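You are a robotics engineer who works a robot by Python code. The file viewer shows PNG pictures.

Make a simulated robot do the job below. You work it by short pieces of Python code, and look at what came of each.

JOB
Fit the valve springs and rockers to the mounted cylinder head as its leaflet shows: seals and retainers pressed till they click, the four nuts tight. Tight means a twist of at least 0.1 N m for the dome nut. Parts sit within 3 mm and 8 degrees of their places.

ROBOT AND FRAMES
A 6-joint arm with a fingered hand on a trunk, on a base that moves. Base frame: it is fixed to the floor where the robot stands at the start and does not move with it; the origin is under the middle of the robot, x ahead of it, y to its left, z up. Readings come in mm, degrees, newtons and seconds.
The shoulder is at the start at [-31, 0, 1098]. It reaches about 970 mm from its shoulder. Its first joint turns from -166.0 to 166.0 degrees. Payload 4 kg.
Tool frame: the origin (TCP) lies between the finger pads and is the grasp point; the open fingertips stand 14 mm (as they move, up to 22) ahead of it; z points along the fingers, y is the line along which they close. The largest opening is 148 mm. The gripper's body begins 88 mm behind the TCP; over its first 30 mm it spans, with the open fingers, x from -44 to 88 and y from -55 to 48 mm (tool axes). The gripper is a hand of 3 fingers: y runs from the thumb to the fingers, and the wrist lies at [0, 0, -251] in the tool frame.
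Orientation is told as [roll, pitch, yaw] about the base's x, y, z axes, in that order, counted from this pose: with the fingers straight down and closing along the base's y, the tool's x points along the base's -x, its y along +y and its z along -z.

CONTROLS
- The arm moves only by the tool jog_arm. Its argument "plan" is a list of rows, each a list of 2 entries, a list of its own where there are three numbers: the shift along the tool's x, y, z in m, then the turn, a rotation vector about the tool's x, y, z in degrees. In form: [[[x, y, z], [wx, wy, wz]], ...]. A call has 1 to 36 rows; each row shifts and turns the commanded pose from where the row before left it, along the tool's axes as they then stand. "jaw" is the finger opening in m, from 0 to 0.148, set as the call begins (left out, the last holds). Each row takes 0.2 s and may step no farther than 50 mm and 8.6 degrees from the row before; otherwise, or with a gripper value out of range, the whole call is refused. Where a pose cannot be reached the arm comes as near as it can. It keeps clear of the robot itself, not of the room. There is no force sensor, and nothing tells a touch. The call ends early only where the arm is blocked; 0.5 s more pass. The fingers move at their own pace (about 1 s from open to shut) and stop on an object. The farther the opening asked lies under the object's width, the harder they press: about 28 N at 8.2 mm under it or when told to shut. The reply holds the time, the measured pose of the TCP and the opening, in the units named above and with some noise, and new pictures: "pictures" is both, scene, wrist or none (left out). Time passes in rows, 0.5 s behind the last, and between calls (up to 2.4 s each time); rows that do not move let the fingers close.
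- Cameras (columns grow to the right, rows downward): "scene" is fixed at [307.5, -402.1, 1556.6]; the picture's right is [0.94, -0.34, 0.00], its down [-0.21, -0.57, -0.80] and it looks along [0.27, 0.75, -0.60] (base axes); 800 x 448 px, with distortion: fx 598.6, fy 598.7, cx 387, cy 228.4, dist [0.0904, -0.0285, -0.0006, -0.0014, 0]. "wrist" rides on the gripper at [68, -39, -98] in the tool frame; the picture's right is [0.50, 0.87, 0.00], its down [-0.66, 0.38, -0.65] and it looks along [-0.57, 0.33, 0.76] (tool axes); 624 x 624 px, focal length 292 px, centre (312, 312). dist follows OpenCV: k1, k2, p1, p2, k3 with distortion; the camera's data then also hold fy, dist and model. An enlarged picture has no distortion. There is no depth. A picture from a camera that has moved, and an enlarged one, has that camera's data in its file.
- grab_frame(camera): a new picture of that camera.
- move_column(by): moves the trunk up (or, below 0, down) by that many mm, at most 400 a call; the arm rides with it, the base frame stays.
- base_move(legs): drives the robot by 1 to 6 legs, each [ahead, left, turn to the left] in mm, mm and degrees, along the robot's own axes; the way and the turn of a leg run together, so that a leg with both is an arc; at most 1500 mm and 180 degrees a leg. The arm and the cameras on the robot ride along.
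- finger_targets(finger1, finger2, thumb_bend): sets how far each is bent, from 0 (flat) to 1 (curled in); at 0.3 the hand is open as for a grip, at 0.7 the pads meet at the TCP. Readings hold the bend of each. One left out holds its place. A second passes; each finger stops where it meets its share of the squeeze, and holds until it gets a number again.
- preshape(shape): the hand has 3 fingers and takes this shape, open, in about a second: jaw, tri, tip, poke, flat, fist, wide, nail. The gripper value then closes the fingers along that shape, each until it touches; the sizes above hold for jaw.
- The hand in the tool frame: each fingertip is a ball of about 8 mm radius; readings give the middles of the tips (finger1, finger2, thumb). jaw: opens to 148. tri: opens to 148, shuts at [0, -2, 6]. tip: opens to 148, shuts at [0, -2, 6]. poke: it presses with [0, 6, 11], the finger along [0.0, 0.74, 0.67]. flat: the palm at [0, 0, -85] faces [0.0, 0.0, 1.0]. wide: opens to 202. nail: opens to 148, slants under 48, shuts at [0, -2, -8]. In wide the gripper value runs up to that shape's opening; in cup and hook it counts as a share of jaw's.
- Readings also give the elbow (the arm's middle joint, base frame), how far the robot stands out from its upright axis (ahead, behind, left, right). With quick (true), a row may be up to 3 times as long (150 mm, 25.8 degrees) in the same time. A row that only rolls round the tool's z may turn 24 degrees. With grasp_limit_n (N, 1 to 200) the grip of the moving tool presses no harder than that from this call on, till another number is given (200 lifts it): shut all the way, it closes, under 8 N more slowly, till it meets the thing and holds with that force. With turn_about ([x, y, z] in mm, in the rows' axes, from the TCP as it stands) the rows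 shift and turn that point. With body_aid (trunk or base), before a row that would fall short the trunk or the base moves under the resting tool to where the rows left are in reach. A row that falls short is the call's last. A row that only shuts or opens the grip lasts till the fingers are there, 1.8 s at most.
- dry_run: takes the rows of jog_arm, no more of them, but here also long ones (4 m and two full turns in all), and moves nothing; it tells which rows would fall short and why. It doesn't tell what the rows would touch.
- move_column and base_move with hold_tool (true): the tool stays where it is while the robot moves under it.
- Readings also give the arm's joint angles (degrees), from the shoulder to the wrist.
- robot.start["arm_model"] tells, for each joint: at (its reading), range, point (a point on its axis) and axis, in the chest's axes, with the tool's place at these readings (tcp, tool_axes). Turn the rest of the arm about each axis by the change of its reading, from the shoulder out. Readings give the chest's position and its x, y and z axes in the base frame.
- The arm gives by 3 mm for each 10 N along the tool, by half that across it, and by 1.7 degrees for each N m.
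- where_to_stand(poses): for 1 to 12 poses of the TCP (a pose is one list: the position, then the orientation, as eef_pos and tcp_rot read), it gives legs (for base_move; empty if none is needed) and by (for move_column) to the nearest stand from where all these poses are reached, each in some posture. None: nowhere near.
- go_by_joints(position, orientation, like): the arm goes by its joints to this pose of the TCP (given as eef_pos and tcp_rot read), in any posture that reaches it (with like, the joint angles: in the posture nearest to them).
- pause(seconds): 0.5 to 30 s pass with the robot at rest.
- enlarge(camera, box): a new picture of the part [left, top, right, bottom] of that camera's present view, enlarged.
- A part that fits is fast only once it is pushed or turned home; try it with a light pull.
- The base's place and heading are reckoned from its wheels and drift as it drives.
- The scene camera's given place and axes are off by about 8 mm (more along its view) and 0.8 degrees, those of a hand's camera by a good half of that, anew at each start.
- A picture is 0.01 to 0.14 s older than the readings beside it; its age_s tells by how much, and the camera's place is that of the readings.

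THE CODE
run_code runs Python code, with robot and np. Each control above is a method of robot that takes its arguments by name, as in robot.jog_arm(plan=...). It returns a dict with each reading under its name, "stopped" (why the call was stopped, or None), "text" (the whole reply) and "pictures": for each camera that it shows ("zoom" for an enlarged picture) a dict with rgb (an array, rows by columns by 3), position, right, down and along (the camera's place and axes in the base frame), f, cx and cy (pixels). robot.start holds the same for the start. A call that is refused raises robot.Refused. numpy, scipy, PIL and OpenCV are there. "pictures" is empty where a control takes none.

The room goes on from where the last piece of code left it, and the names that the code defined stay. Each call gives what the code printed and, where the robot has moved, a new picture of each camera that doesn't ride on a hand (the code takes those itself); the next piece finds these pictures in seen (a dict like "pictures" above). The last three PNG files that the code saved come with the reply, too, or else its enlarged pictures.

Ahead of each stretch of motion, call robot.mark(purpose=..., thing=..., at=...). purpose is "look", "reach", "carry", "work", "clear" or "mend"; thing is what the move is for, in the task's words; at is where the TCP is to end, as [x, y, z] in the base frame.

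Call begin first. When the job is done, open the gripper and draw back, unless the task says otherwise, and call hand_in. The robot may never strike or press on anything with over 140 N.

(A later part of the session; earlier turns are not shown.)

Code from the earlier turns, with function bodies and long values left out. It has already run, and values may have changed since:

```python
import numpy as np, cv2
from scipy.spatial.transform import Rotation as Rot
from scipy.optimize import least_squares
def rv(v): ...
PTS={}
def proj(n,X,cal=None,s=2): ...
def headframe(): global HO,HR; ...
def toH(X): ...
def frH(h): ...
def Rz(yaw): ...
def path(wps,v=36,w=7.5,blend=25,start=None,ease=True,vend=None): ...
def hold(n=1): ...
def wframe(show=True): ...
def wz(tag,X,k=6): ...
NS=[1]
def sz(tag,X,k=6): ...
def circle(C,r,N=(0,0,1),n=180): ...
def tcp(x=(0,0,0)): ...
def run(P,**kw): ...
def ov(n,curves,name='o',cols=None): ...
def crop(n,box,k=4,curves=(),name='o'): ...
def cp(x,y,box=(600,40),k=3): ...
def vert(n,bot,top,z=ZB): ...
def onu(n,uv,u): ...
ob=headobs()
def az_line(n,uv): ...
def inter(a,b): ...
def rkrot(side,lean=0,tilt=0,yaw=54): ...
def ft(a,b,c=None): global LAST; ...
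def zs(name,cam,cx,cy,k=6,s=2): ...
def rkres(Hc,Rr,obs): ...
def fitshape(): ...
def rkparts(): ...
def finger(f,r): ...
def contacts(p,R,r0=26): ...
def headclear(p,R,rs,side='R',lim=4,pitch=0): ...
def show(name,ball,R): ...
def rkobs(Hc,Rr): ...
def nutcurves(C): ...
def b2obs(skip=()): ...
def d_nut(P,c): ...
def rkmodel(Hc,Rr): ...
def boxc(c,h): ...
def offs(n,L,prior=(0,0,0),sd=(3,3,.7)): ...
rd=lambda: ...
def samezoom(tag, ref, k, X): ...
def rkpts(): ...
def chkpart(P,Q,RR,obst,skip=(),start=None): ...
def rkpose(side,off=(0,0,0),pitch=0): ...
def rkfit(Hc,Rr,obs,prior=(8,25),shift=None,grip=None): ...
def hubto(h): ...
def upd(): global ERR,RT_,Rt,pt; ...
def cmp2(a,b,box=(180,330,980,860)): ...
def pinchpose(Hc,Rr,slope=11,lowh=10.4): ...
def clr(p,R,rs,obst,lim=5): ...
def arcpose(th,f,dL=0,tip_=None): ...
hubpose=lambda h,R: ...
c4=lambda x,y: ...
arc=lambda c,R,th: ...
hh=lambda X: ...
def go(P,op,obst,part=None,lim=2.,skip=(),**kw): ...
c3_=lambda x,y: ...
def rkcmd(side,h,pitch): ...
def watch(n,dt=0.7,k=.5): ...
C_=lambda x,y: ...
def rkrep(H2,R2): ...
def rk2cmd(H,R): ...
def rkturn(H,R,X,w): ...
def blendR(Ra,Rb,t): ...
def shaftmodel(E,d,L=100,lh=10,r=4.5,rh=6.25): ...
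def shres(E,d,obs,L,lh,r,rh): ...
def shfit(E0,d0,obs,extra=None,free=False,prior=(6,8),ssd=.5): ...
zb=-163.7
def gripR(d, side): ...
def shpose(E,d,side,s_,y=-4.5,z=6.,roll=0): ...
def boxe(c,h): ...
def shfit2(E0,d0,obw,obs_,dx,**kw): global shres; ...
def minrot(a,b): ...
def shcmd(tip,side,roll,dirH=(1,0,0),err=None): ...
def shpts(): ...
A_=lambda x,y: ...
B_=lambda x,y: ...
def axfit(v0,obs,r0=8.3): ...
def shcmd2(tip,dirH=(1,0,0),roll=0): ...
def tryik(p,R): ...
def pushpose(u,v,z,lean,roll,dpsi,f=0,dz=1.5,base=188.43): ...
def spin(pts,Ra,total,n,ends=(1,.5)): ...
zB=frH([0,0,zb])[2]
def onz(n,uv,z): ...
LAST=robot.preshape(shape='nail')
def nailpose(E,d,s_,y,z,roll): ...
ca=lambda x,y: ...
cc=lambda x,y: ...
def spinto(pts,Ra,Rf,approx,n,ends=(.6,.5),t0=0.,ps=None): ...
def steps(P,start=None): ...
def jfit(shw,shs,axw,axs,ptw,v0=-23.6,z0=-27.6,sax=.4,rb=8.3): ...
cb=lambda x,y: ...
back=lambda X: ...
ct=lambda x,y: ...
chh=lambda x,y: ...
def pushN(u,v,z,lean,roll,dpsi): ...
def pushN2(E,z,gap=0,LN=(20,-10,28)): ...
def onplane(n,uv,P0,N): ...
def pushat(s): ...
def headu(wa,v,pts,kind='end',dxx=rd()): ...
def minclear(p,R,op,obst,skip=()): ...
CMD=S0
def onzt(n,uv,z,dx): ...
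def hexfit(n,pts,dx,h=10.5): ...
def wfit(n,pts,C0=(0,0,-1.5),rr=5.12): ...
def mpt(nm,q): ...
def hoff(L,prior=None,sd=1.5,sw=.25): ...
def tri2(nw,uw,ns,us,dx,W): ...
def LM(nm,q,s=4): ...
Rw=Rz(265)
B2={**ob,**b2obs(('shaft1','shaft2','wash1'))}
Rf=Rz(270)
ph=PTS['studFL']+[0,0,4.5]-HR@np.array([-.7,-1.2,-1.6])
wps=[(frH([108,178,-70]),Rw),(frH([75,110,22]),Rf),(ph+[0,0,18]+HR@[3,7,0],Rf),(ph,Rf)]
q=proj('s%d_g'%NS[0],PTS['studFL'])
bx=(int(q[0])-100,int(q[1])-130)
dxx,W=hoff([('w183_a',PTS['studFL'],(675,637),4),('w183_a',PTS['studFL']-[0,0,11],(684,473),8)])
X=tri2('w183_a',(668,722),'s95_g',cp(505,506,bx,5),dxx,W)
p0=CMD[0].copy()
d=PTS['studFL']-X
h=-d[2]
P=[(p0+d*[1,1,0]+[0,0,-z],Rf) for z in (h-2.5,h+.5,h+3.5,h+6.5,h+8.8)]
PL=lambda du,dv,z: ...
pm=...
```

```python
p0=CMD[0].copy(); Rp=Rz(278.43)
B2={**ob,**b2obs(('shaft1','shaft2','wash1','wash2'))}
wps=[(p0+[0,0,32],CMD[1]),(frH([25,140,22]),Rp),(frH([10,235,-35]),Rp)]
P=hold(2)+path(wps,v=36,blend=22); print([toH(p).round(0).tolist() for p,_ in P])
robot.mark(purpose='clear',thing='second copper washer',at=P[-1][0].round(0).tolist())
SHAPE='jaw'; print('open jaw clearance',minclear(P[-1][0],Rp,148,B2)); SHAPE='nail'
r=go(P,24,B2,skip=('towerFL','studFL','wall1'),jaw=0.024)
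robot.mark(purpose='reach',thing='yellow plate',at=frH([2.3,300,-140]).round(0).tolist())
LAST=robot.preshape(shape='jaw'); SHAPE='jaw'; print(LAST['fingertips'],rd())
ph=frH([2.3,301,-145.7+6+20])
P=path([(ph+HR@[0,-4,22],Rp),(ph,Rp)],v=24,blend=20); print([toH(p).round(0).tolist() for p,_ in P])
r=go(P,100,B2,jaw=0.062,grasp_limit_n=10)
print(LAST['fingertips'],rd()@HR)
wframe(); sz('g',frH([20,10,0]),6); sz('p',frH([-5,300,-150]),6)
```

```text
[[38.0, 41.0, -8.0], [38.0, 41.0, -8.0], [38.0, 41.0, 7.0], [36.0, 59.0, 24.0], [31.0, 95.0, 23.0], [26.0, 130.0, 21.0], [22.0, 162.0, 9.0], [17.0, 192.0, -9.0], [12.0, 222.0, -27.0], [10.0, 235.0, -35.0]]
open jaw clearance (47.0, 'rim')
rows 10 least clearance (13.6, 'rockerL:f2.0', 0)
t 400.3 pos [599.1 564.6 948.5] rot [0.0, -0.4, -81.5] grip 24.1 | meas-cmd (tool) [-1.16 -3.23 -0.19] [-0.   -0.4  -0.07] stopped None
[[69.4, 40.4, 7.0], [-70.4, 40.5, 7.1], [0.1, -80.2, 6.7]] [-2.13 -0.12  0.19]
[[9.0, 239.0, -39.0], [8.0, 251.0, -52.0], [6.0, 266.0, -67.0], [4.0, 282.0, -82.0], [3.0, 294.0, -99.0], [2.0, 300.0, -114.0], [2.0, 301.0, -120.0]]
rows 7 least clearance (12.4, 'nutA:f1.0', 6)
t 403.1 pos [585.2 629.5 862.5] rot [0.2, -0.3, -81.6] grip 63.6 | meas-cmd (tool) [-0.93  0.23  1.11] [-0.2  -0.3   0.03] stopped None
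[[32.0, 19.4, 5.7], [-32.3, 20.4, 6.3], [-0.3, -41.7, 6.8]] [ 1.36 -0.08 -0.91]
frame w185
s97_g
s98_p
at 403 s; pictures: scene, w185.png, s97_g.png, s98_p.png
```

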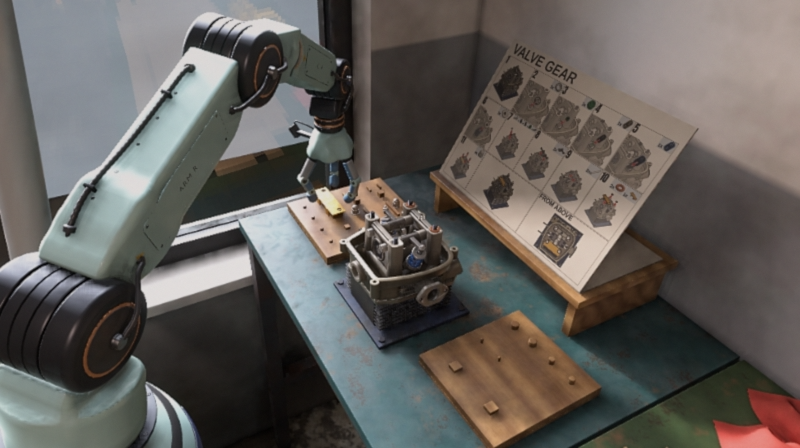

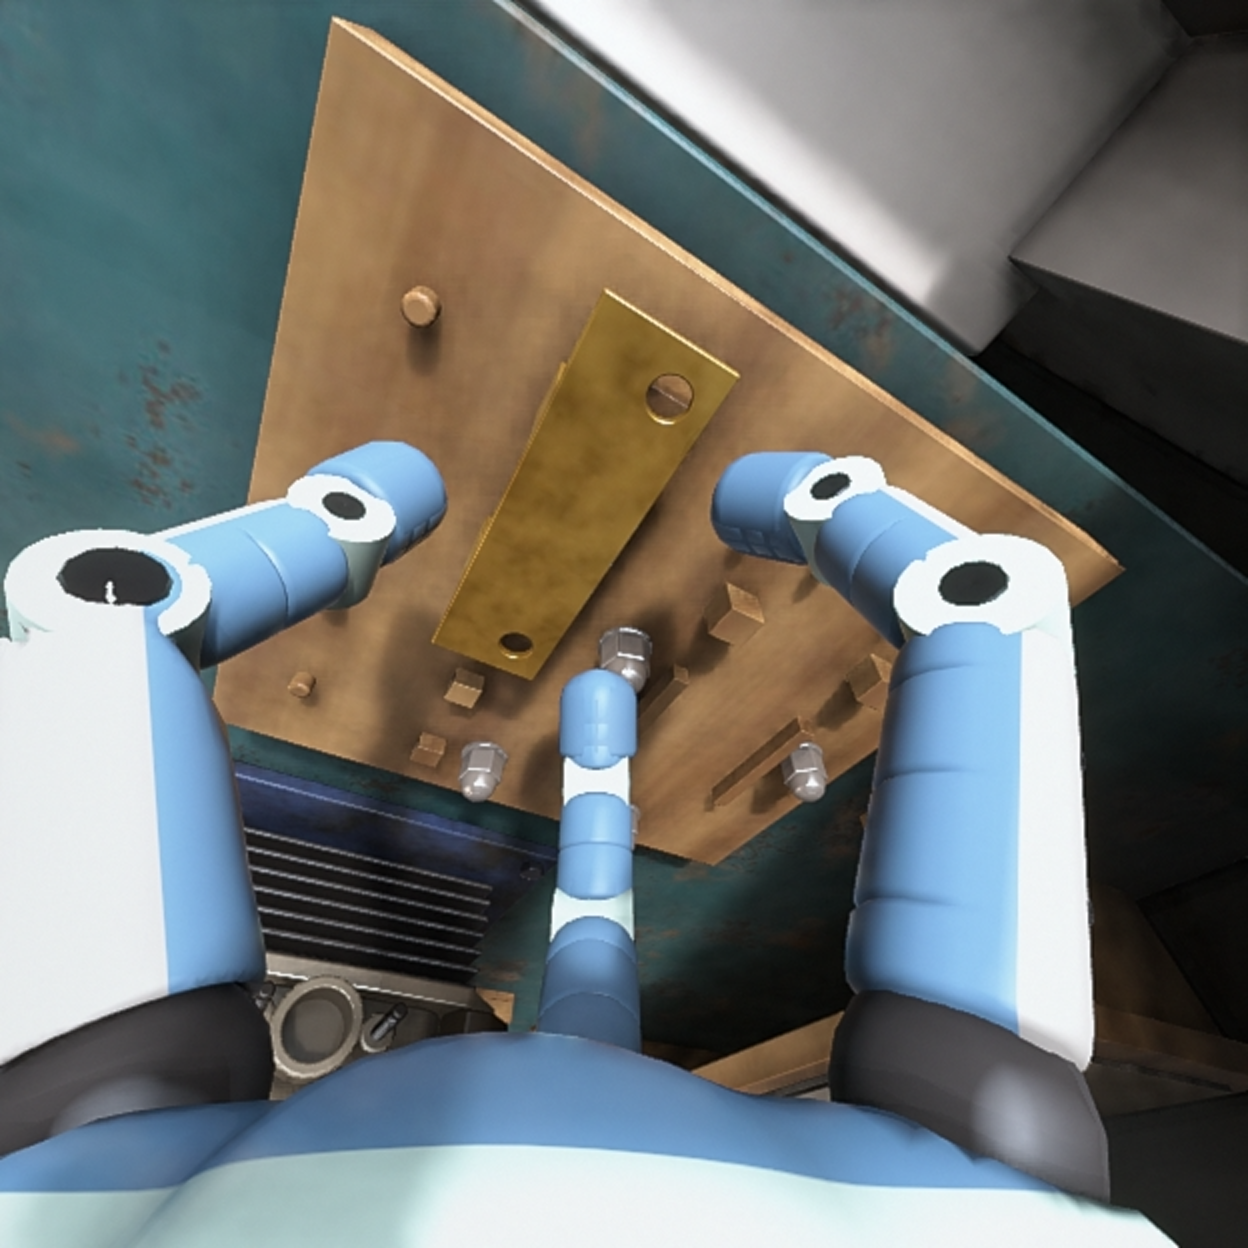

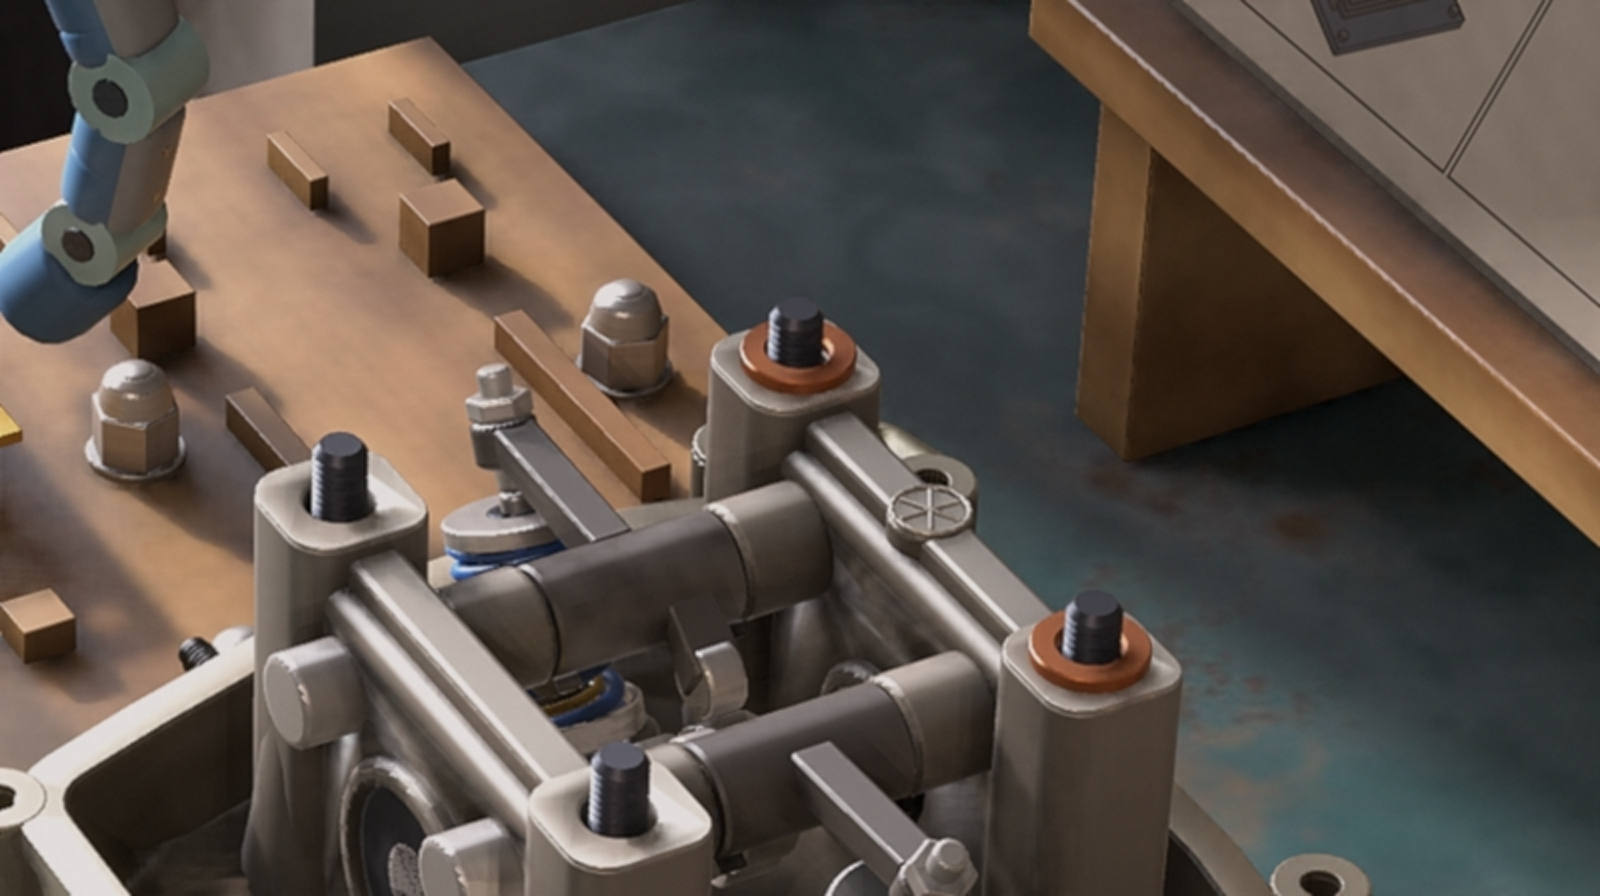

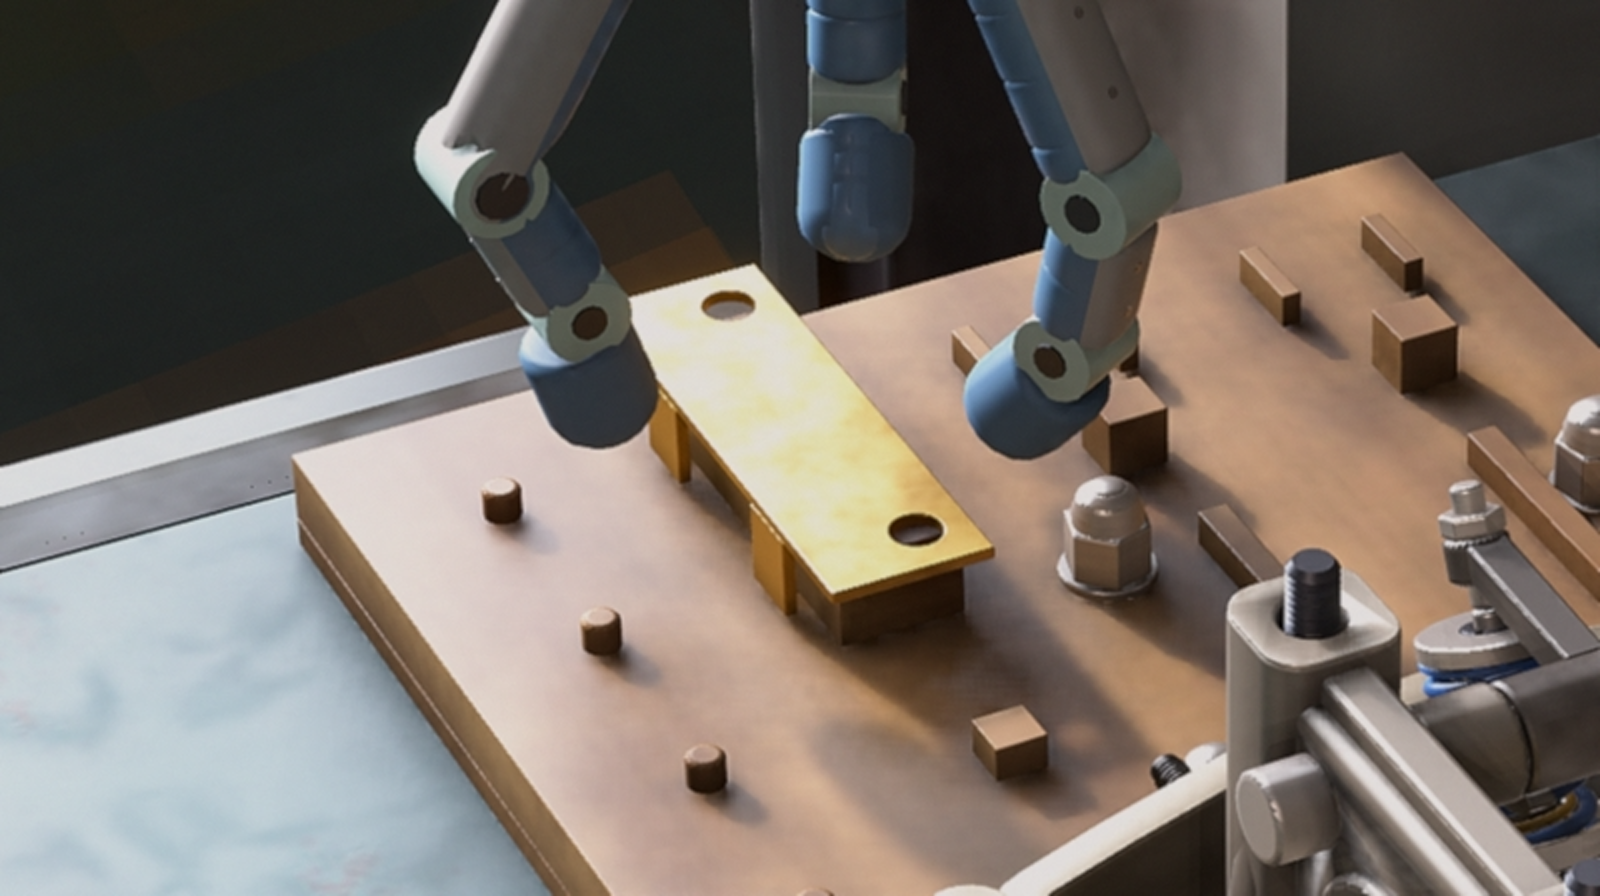

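```python
wz('l',frH([-5,340,-145]),5); wz('r',frH([-5,258,-145]),6)
```

```text
at 403 s; pictures: w185_l.png, w185_r.png
```

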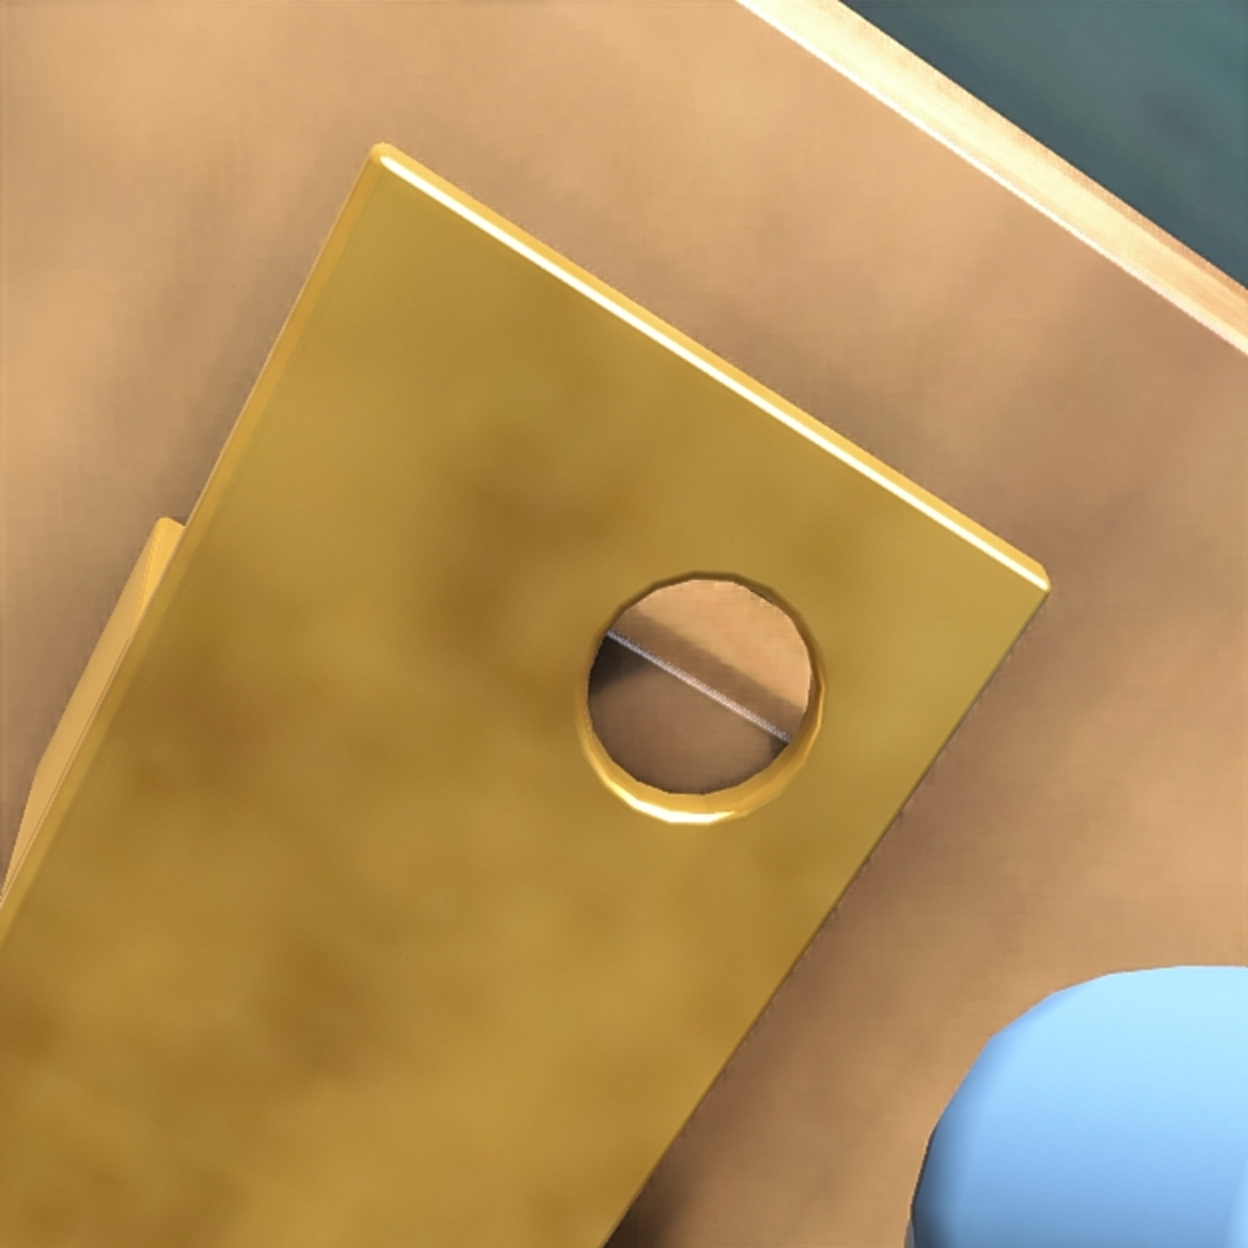

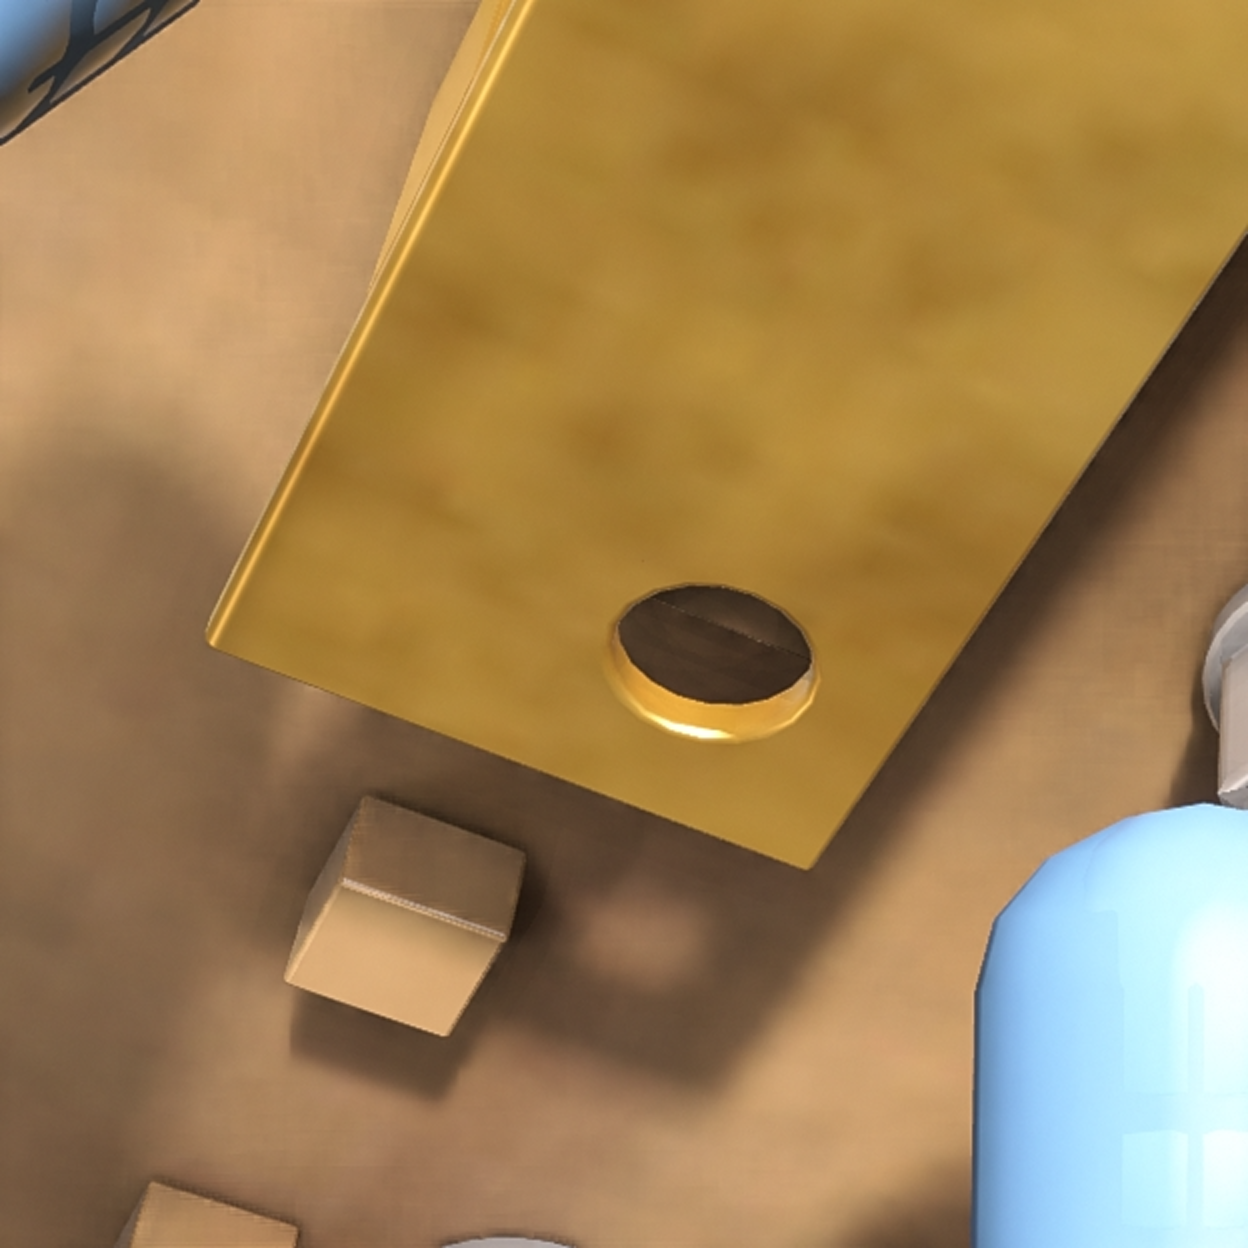

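```python
pts={'hL':('w185_l',(700,698)),'hR':('w185_r',(711,661)),'cLn':('w185_l',(378,156)),'cLf':('w185_l',(1050,588)),'cRn':('w185_r',(212,646)),'cRf':('w185_r',(809,868))}
for zt in (-145.5,-144.5,-143.5):
    X={k:toH(onz(n,uv,frH([0,0,zt])[2])) for k,(n,uv) in pts.items()}
    print(zt,'spacing',np.linalg.norm(X['hL']-X['hR']).round(2),{k:v[:2].round(1).tolist() for k,v in X.items()})
print('peg',toH(onz('w185',(421,305),zB+5)),toH(onz('w185',(298,688),zB+5)))
dxx,W=hoff([('w185',frH([-51.6,324.6,zb+5]),(421,305),2),('w185',frH([-51.6,189.4,zb+5]),(298,688),2)])
c96=lambda x,y:cp(x,y,(560,230),3)
for k,q in (('hL',(505,226)),('hR',(1067,898)),('cLf',(583,100)),('cRn',(820,1093)),('cRf',(1303,950))): tri2(*pts[k],'s96_p',c96(*q),dxx,W)
print(toH(CMD[0]))
```

```text
-145.5 spacing 81.53 {'hL': [-0.5, 338.9], 'hR': [-0.3, 257.4], 'cLn': [-22.0, 349.7], 'cLf': [9.5, 349.9], 'cRn': [-21.4, 246.3], 'cRf': [9.7, 246.6]}
-144.5 spacing 80.87 {'hL': [-0.8, 339.2], 'hR': [-0.6, 258.3], 'cLn': [-22.1, 349.9], 'cLf': [9.2, 350.0], 'cRn': [-21.5, 247.4], 'cRf': [9.4, 247.6]}
-143.5 spacing 80.22 {'hL': [-1.0, 339.4], 'hR': [-0.8, 259.2], 'cLn': [-22.2, 350.1], 'cLf': [8.8, 350.2], 'cRn': [-21.6, 248.4], 'cRf': [9.0, 248.6]}
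peg [ -53.18  325.51 -158.7 ] [ -53.37  189.93 -158.7 ]
hand offset (H) [ 1.55 -0.95 -0.48] turn [-0.02  0.    0.04] sd [0.37 0.58 0.99] res [-0.1  0.1  0.1  0.1]
point (H) [  -0.31  338.78 -143.47] gap 1.38 in tool [38.74 -4.13 23.28]
point (H) [   0.03  258.94 -143.5 ] gap 1.18 in tool [-41.09  -3.86  23.34]
point (H) [   9.54  349.5  -143.43] gap 1.22 in tool [49.46  5.73 23.23]
point (H) [ -20.67  247.9  -143.76] gap 1.35 in tool [-52.12 -24.56  23.61]
point (H) [  10.01  248.21 -143.66] gap 0.96 in tool [-51.84   6.12  23.5 ]
[   2.3  301.  -119.7]
at 403 s; pictures: none, as the robot has not moved
```

```python
p0=CMD[0].copy(); d=HR@np.array([-1.2,-1.2,-19.2])
r=go([(p0+d*np.array([a,a,b]),Rp) for a,b in ((.6,.3),(1,.7),(1,1))],62,B2)
print(rd()@HR)
r=run(hold(4),jaw=0.037,grasp_limit_n=10)
print(LAST['fingertips'],rd()@HR)
wframe(False); wz('a',tcp([0,-5,6]),2); sz('p',frH([-5,300,-150]),6)
```

```text
rows 3 least clearance (2.1, 'plate:f0.0', 2)
t 404.2 pos [584.  629.4 843.2] rot [0.2, -0.3, -81.6] grip 61.9 | meas-cmd (tool) [0.35 0.23 1.21] [-0.2  -0.3   0.03] stopped None
[ 1.36  1.19 -1.01]
t 405.9 pos [584.2 629.5 843.5] rot [0.2, -0.2, -81.6] grip 39.5 | meas-cmd (tool) [0.42 0.44 0.91] [-0.2  -0.2   0.03] stopped None
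[[18.3, 13.3, 4.3], [-18.5, 13.3, 4.3], [0.1, -28.7, 6.0]] [ 1.57  1.26 -0.71]
frame w186
s99_p
at 406 s; pictures: scene, w186_a.png, s99_p.png
```

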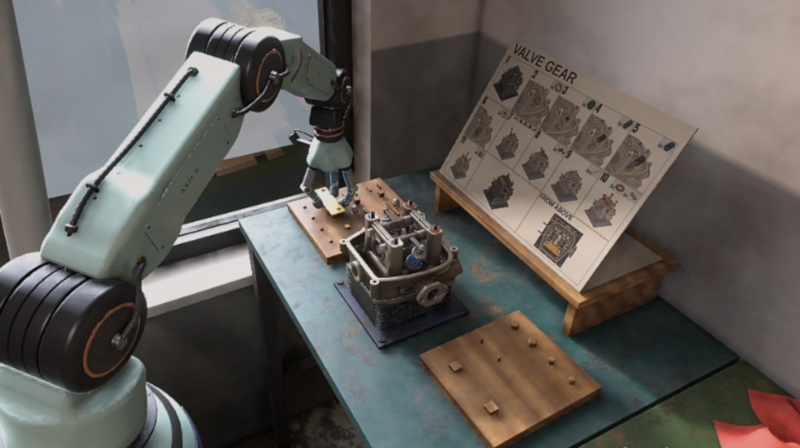

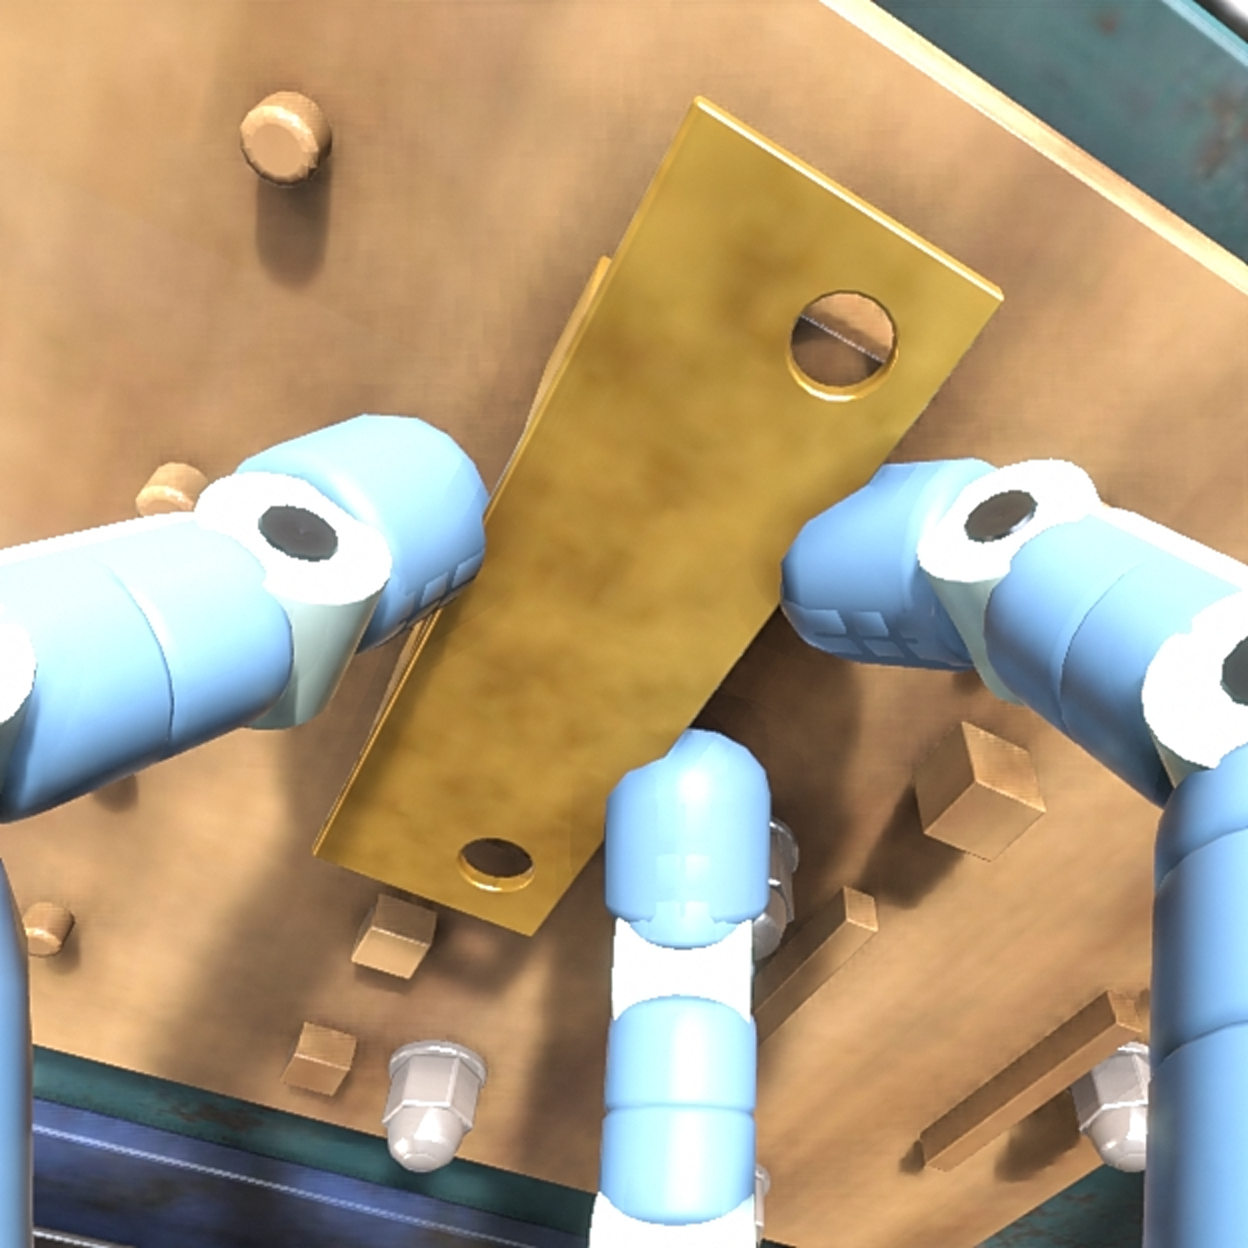

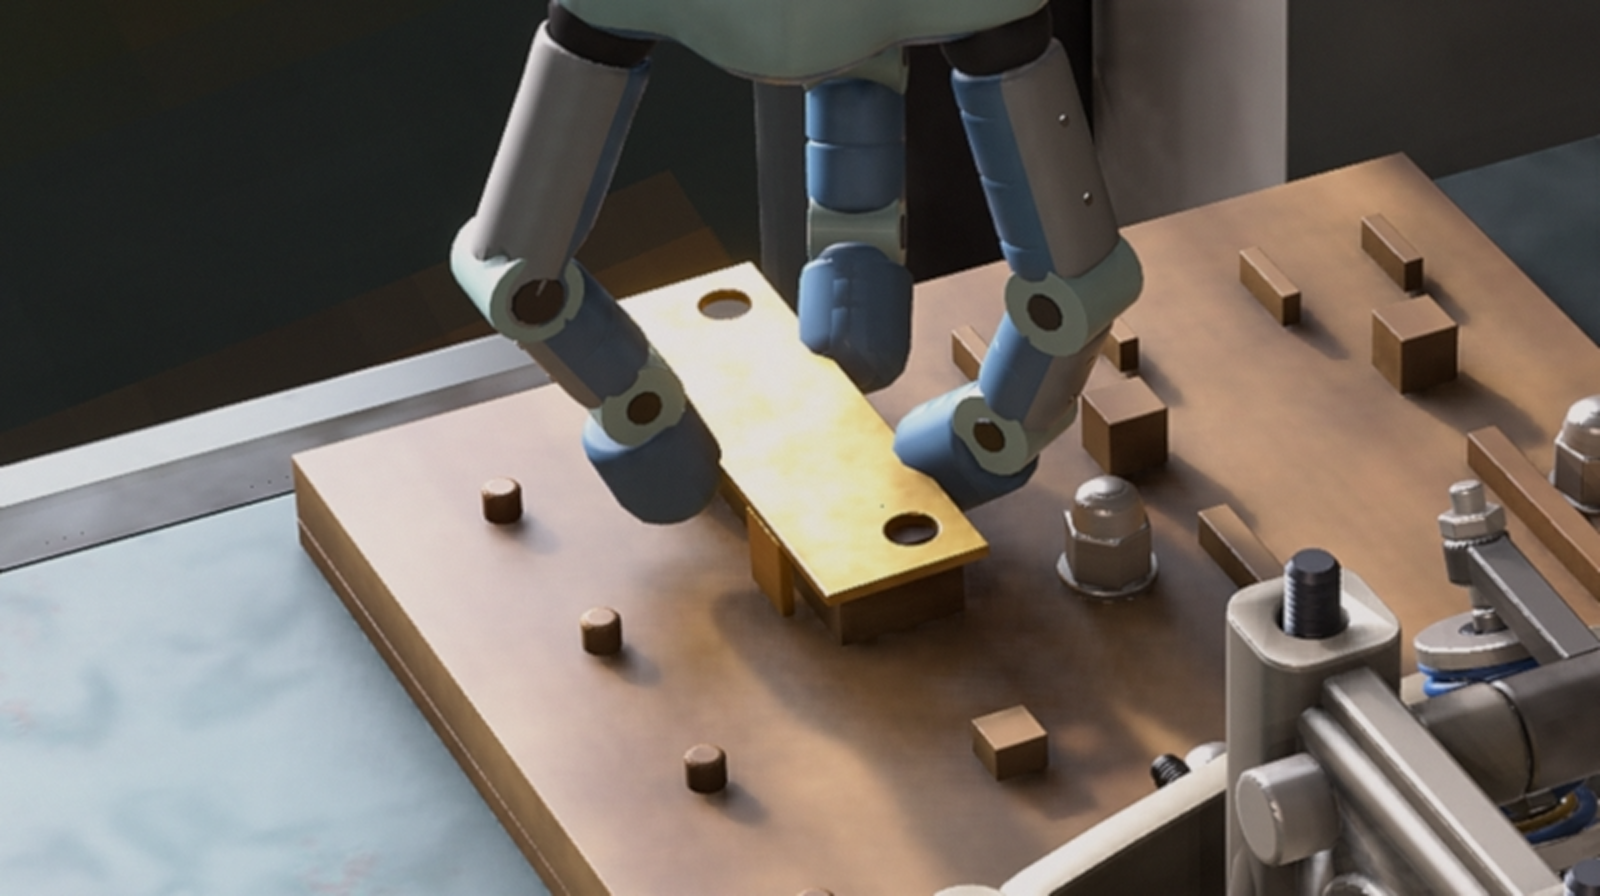

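```python
robot.mark(purpose='carry',thing='yellow plate',at=frH([-34,0,-4]).round(0).tolist())
p0=CMD[0].copy()
r=run([(p0+[0,0,z],Rp) for z in (2,6,11)])
print(LAST['fingertips'],rd()@HR)
wframe(False); wz('a',tcp([0,-5,6]),2); sz('p',frH([-5,300,-150]),6)
```

```text
t 407.0 pos [583.7 626.1 853.9] rot [0.2, -0.3, -81.6] grip 40.3 | meas-cmd (tool) [-2.87 -0.55  1.51] [-0.2  -0.3   0.03] stopped None
[[15.9, 12.4, 2.8], [-15.8, 12.5, 2.8], [0.1, -28.7, 6.0]] [ 0.58 -2.03 -1.31]
frame w187
s100_p
at 407 s; pictures: scene, w187_a.png, s100_p.png
```

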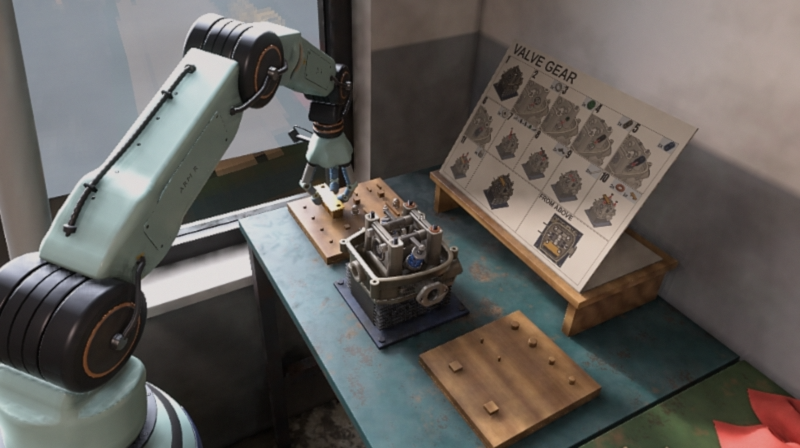

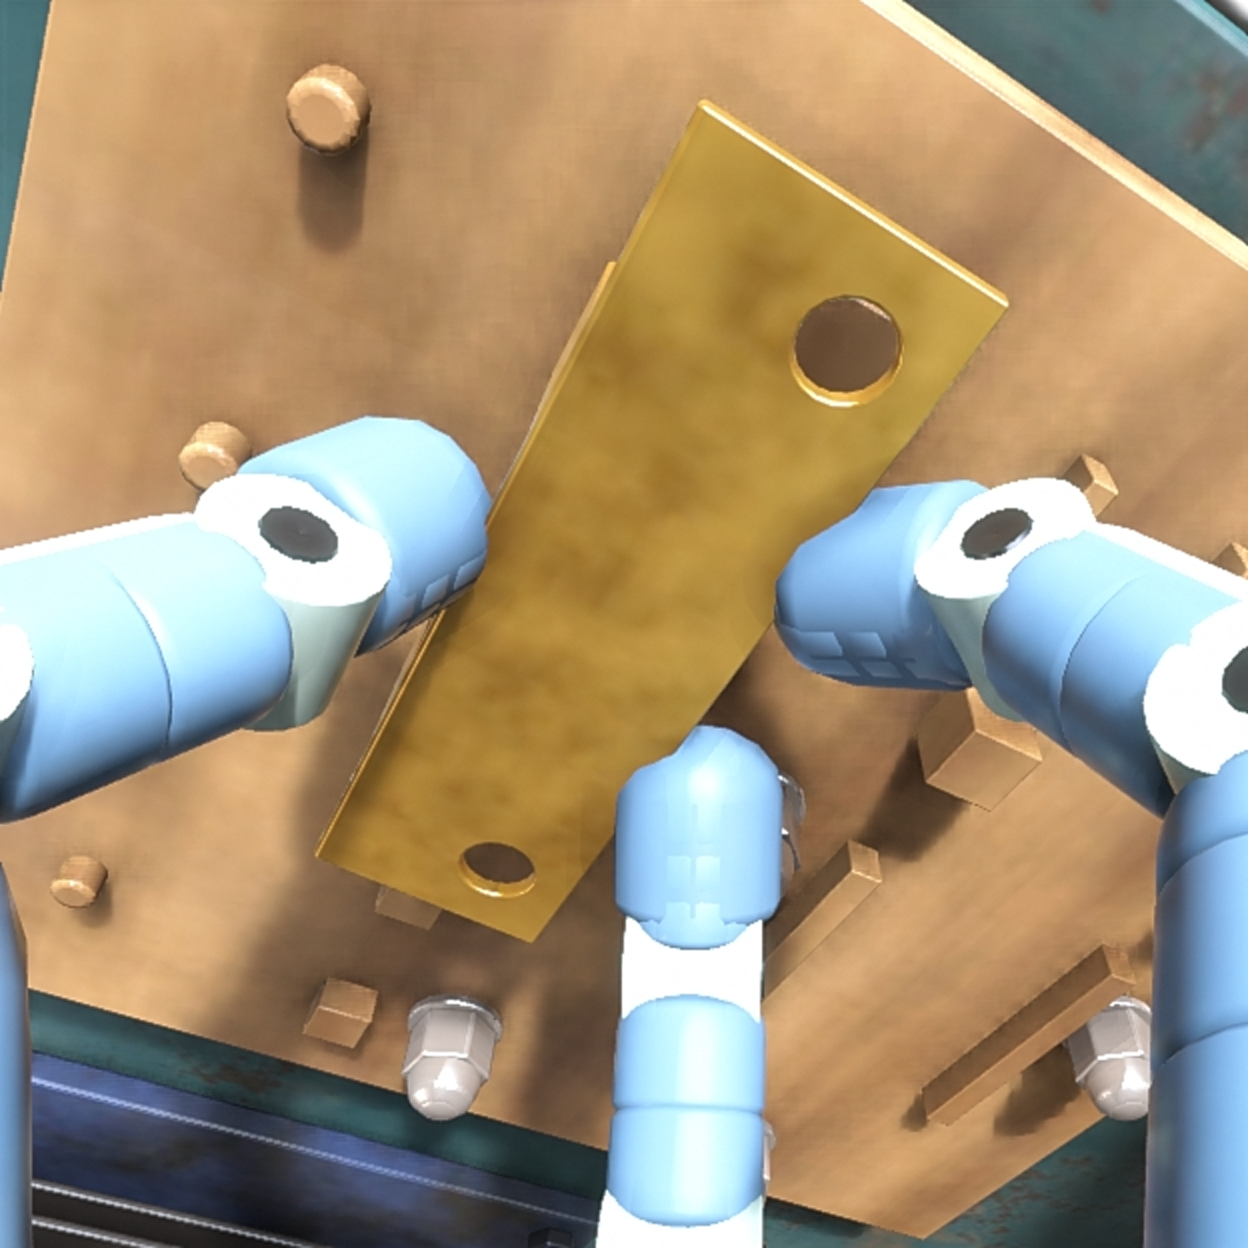

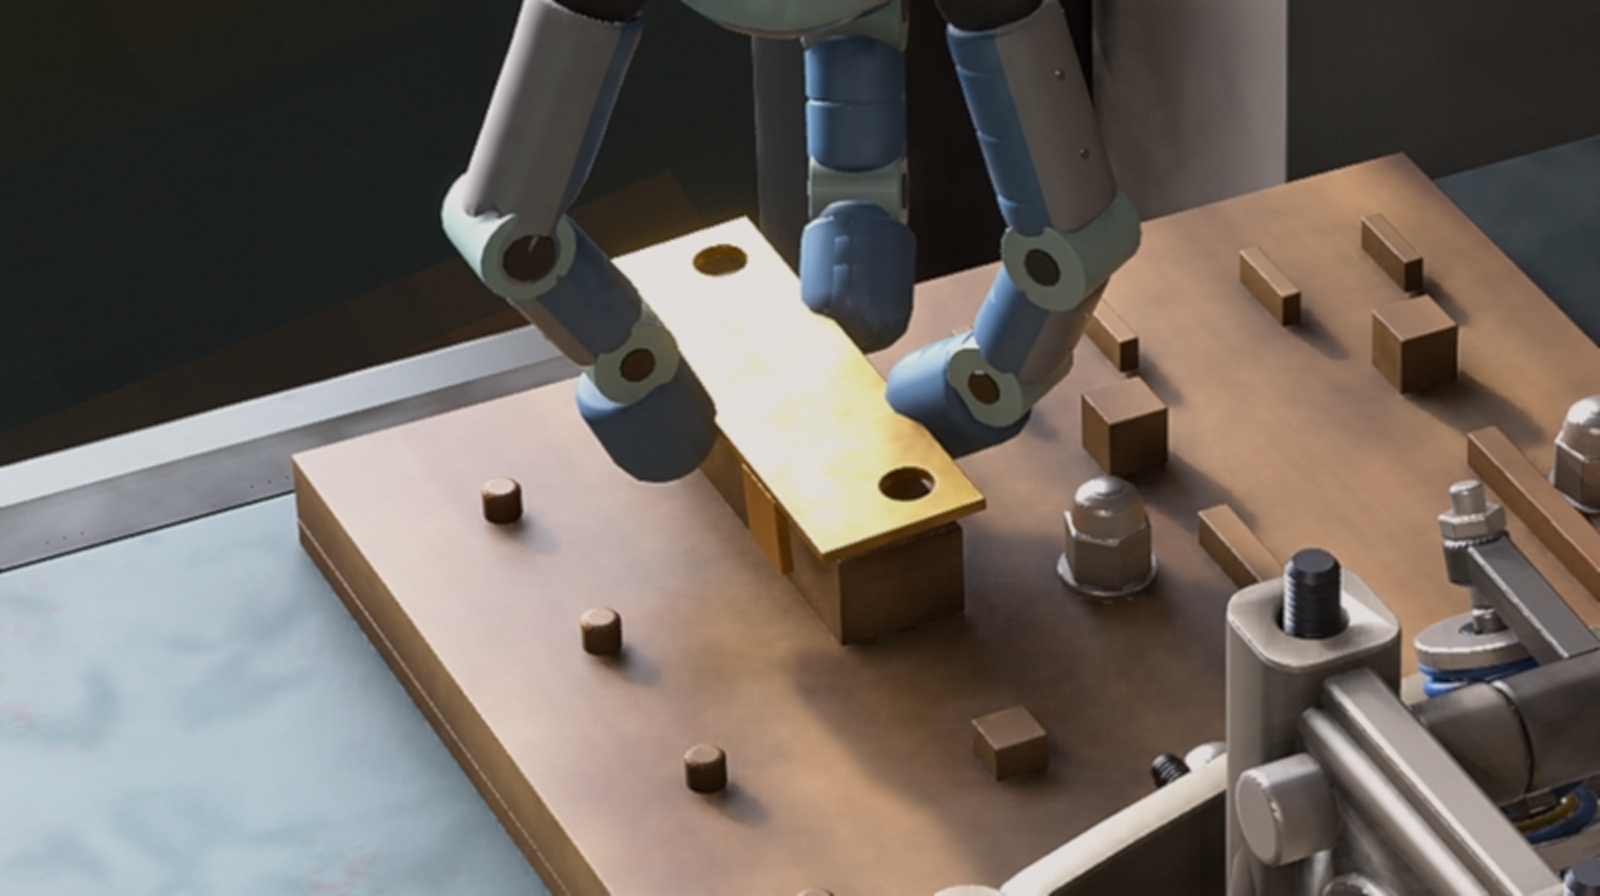

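```python
r=robot.pause(seconds=1.0); LAST=r; print(r['fingertips'],r['grip_width'],r['bend'])
wframe(False); wz('a',tcp([0,-5,6]),2)
```

```text
[[15.9, 12.4, 2.8], [-15.8, 12.8, 2.8], [0.1, -28.7, 6.0]] 40.1 [0.65, 0.65, 0.58]
frame w188
at 408 s; pictures: scene, w188_a.png
```

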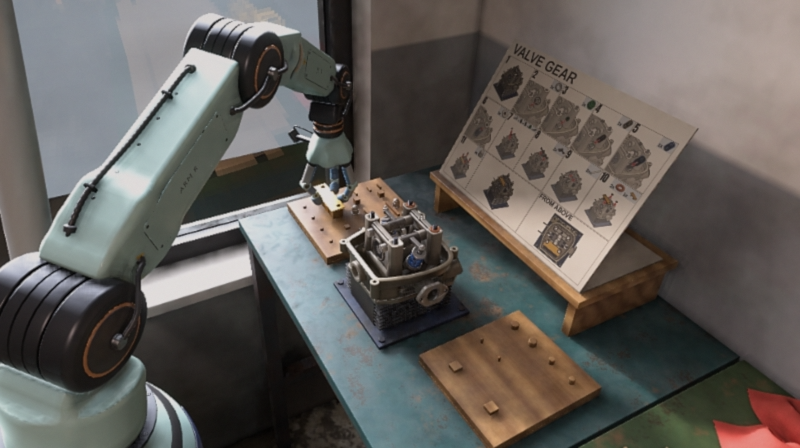

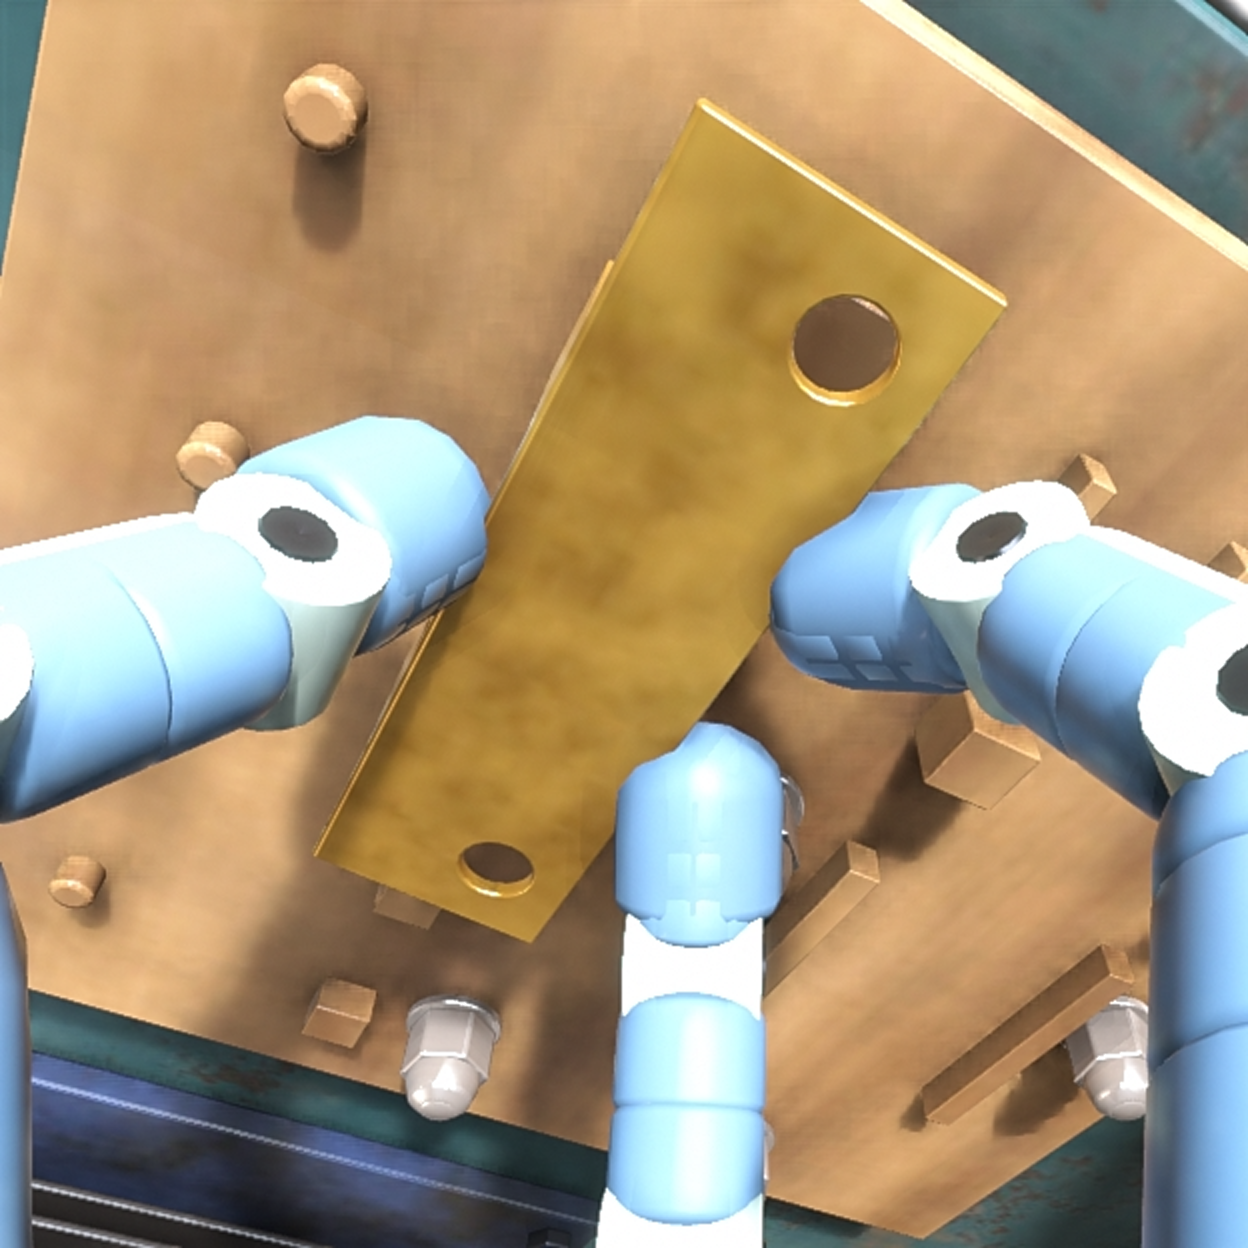

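```python
PM={'hL':(0,40.1,0),'hR':(0,-40.1,0),'cLn':(-21.2,50.8,0),'cLf':(9.8,50.9,0),'cRn':(-20.8,-50.9,0),'cRf':(9.8,-50.7,0)}
def platefit(obs,C0=None,B0=None):
    """plate pose in the tool frame from hand pictures; obs: (pic,name,uv,sigma)"""
    p,R=CMD
    C0=np.array([0,-2,4.5]) if C0 is None else C0; B0=Rz(278.43).T@HR if B0 is None else B0
    f=lambda x:np.r_[np.concatenate([(proj(n,p+R@(C0+x[:3]+B0@rv(x[3:])@np.array(PM[k],float)))-uv)/s for n,k,uv,s in obs]),x[:3]/3,x[3:]/5]
    s=least_squares(f,np.zeros(6)); sd=np.sqrt(np.diag(np.linalg.inv(s.jac.T@s.jac))); C=C0+s.x[:3]; B=B0@rv(s.x[3:])
    print('centre in tool',C.round(2),'tilt (about u,v,z)',np.degrees(Rot.from_matrix(HR.T@R@B).as_rotvec()).round(2),'sd',sd.round(2),'res',s.fun[:-6].round(1)); return C,B
wz('l',tcp([40,-6,4.5]),5); wz('r',tcp([-42,-6,4.5]),6)
```

```text
at 408 s; pictures: w188_l.png, w188_r.png
```

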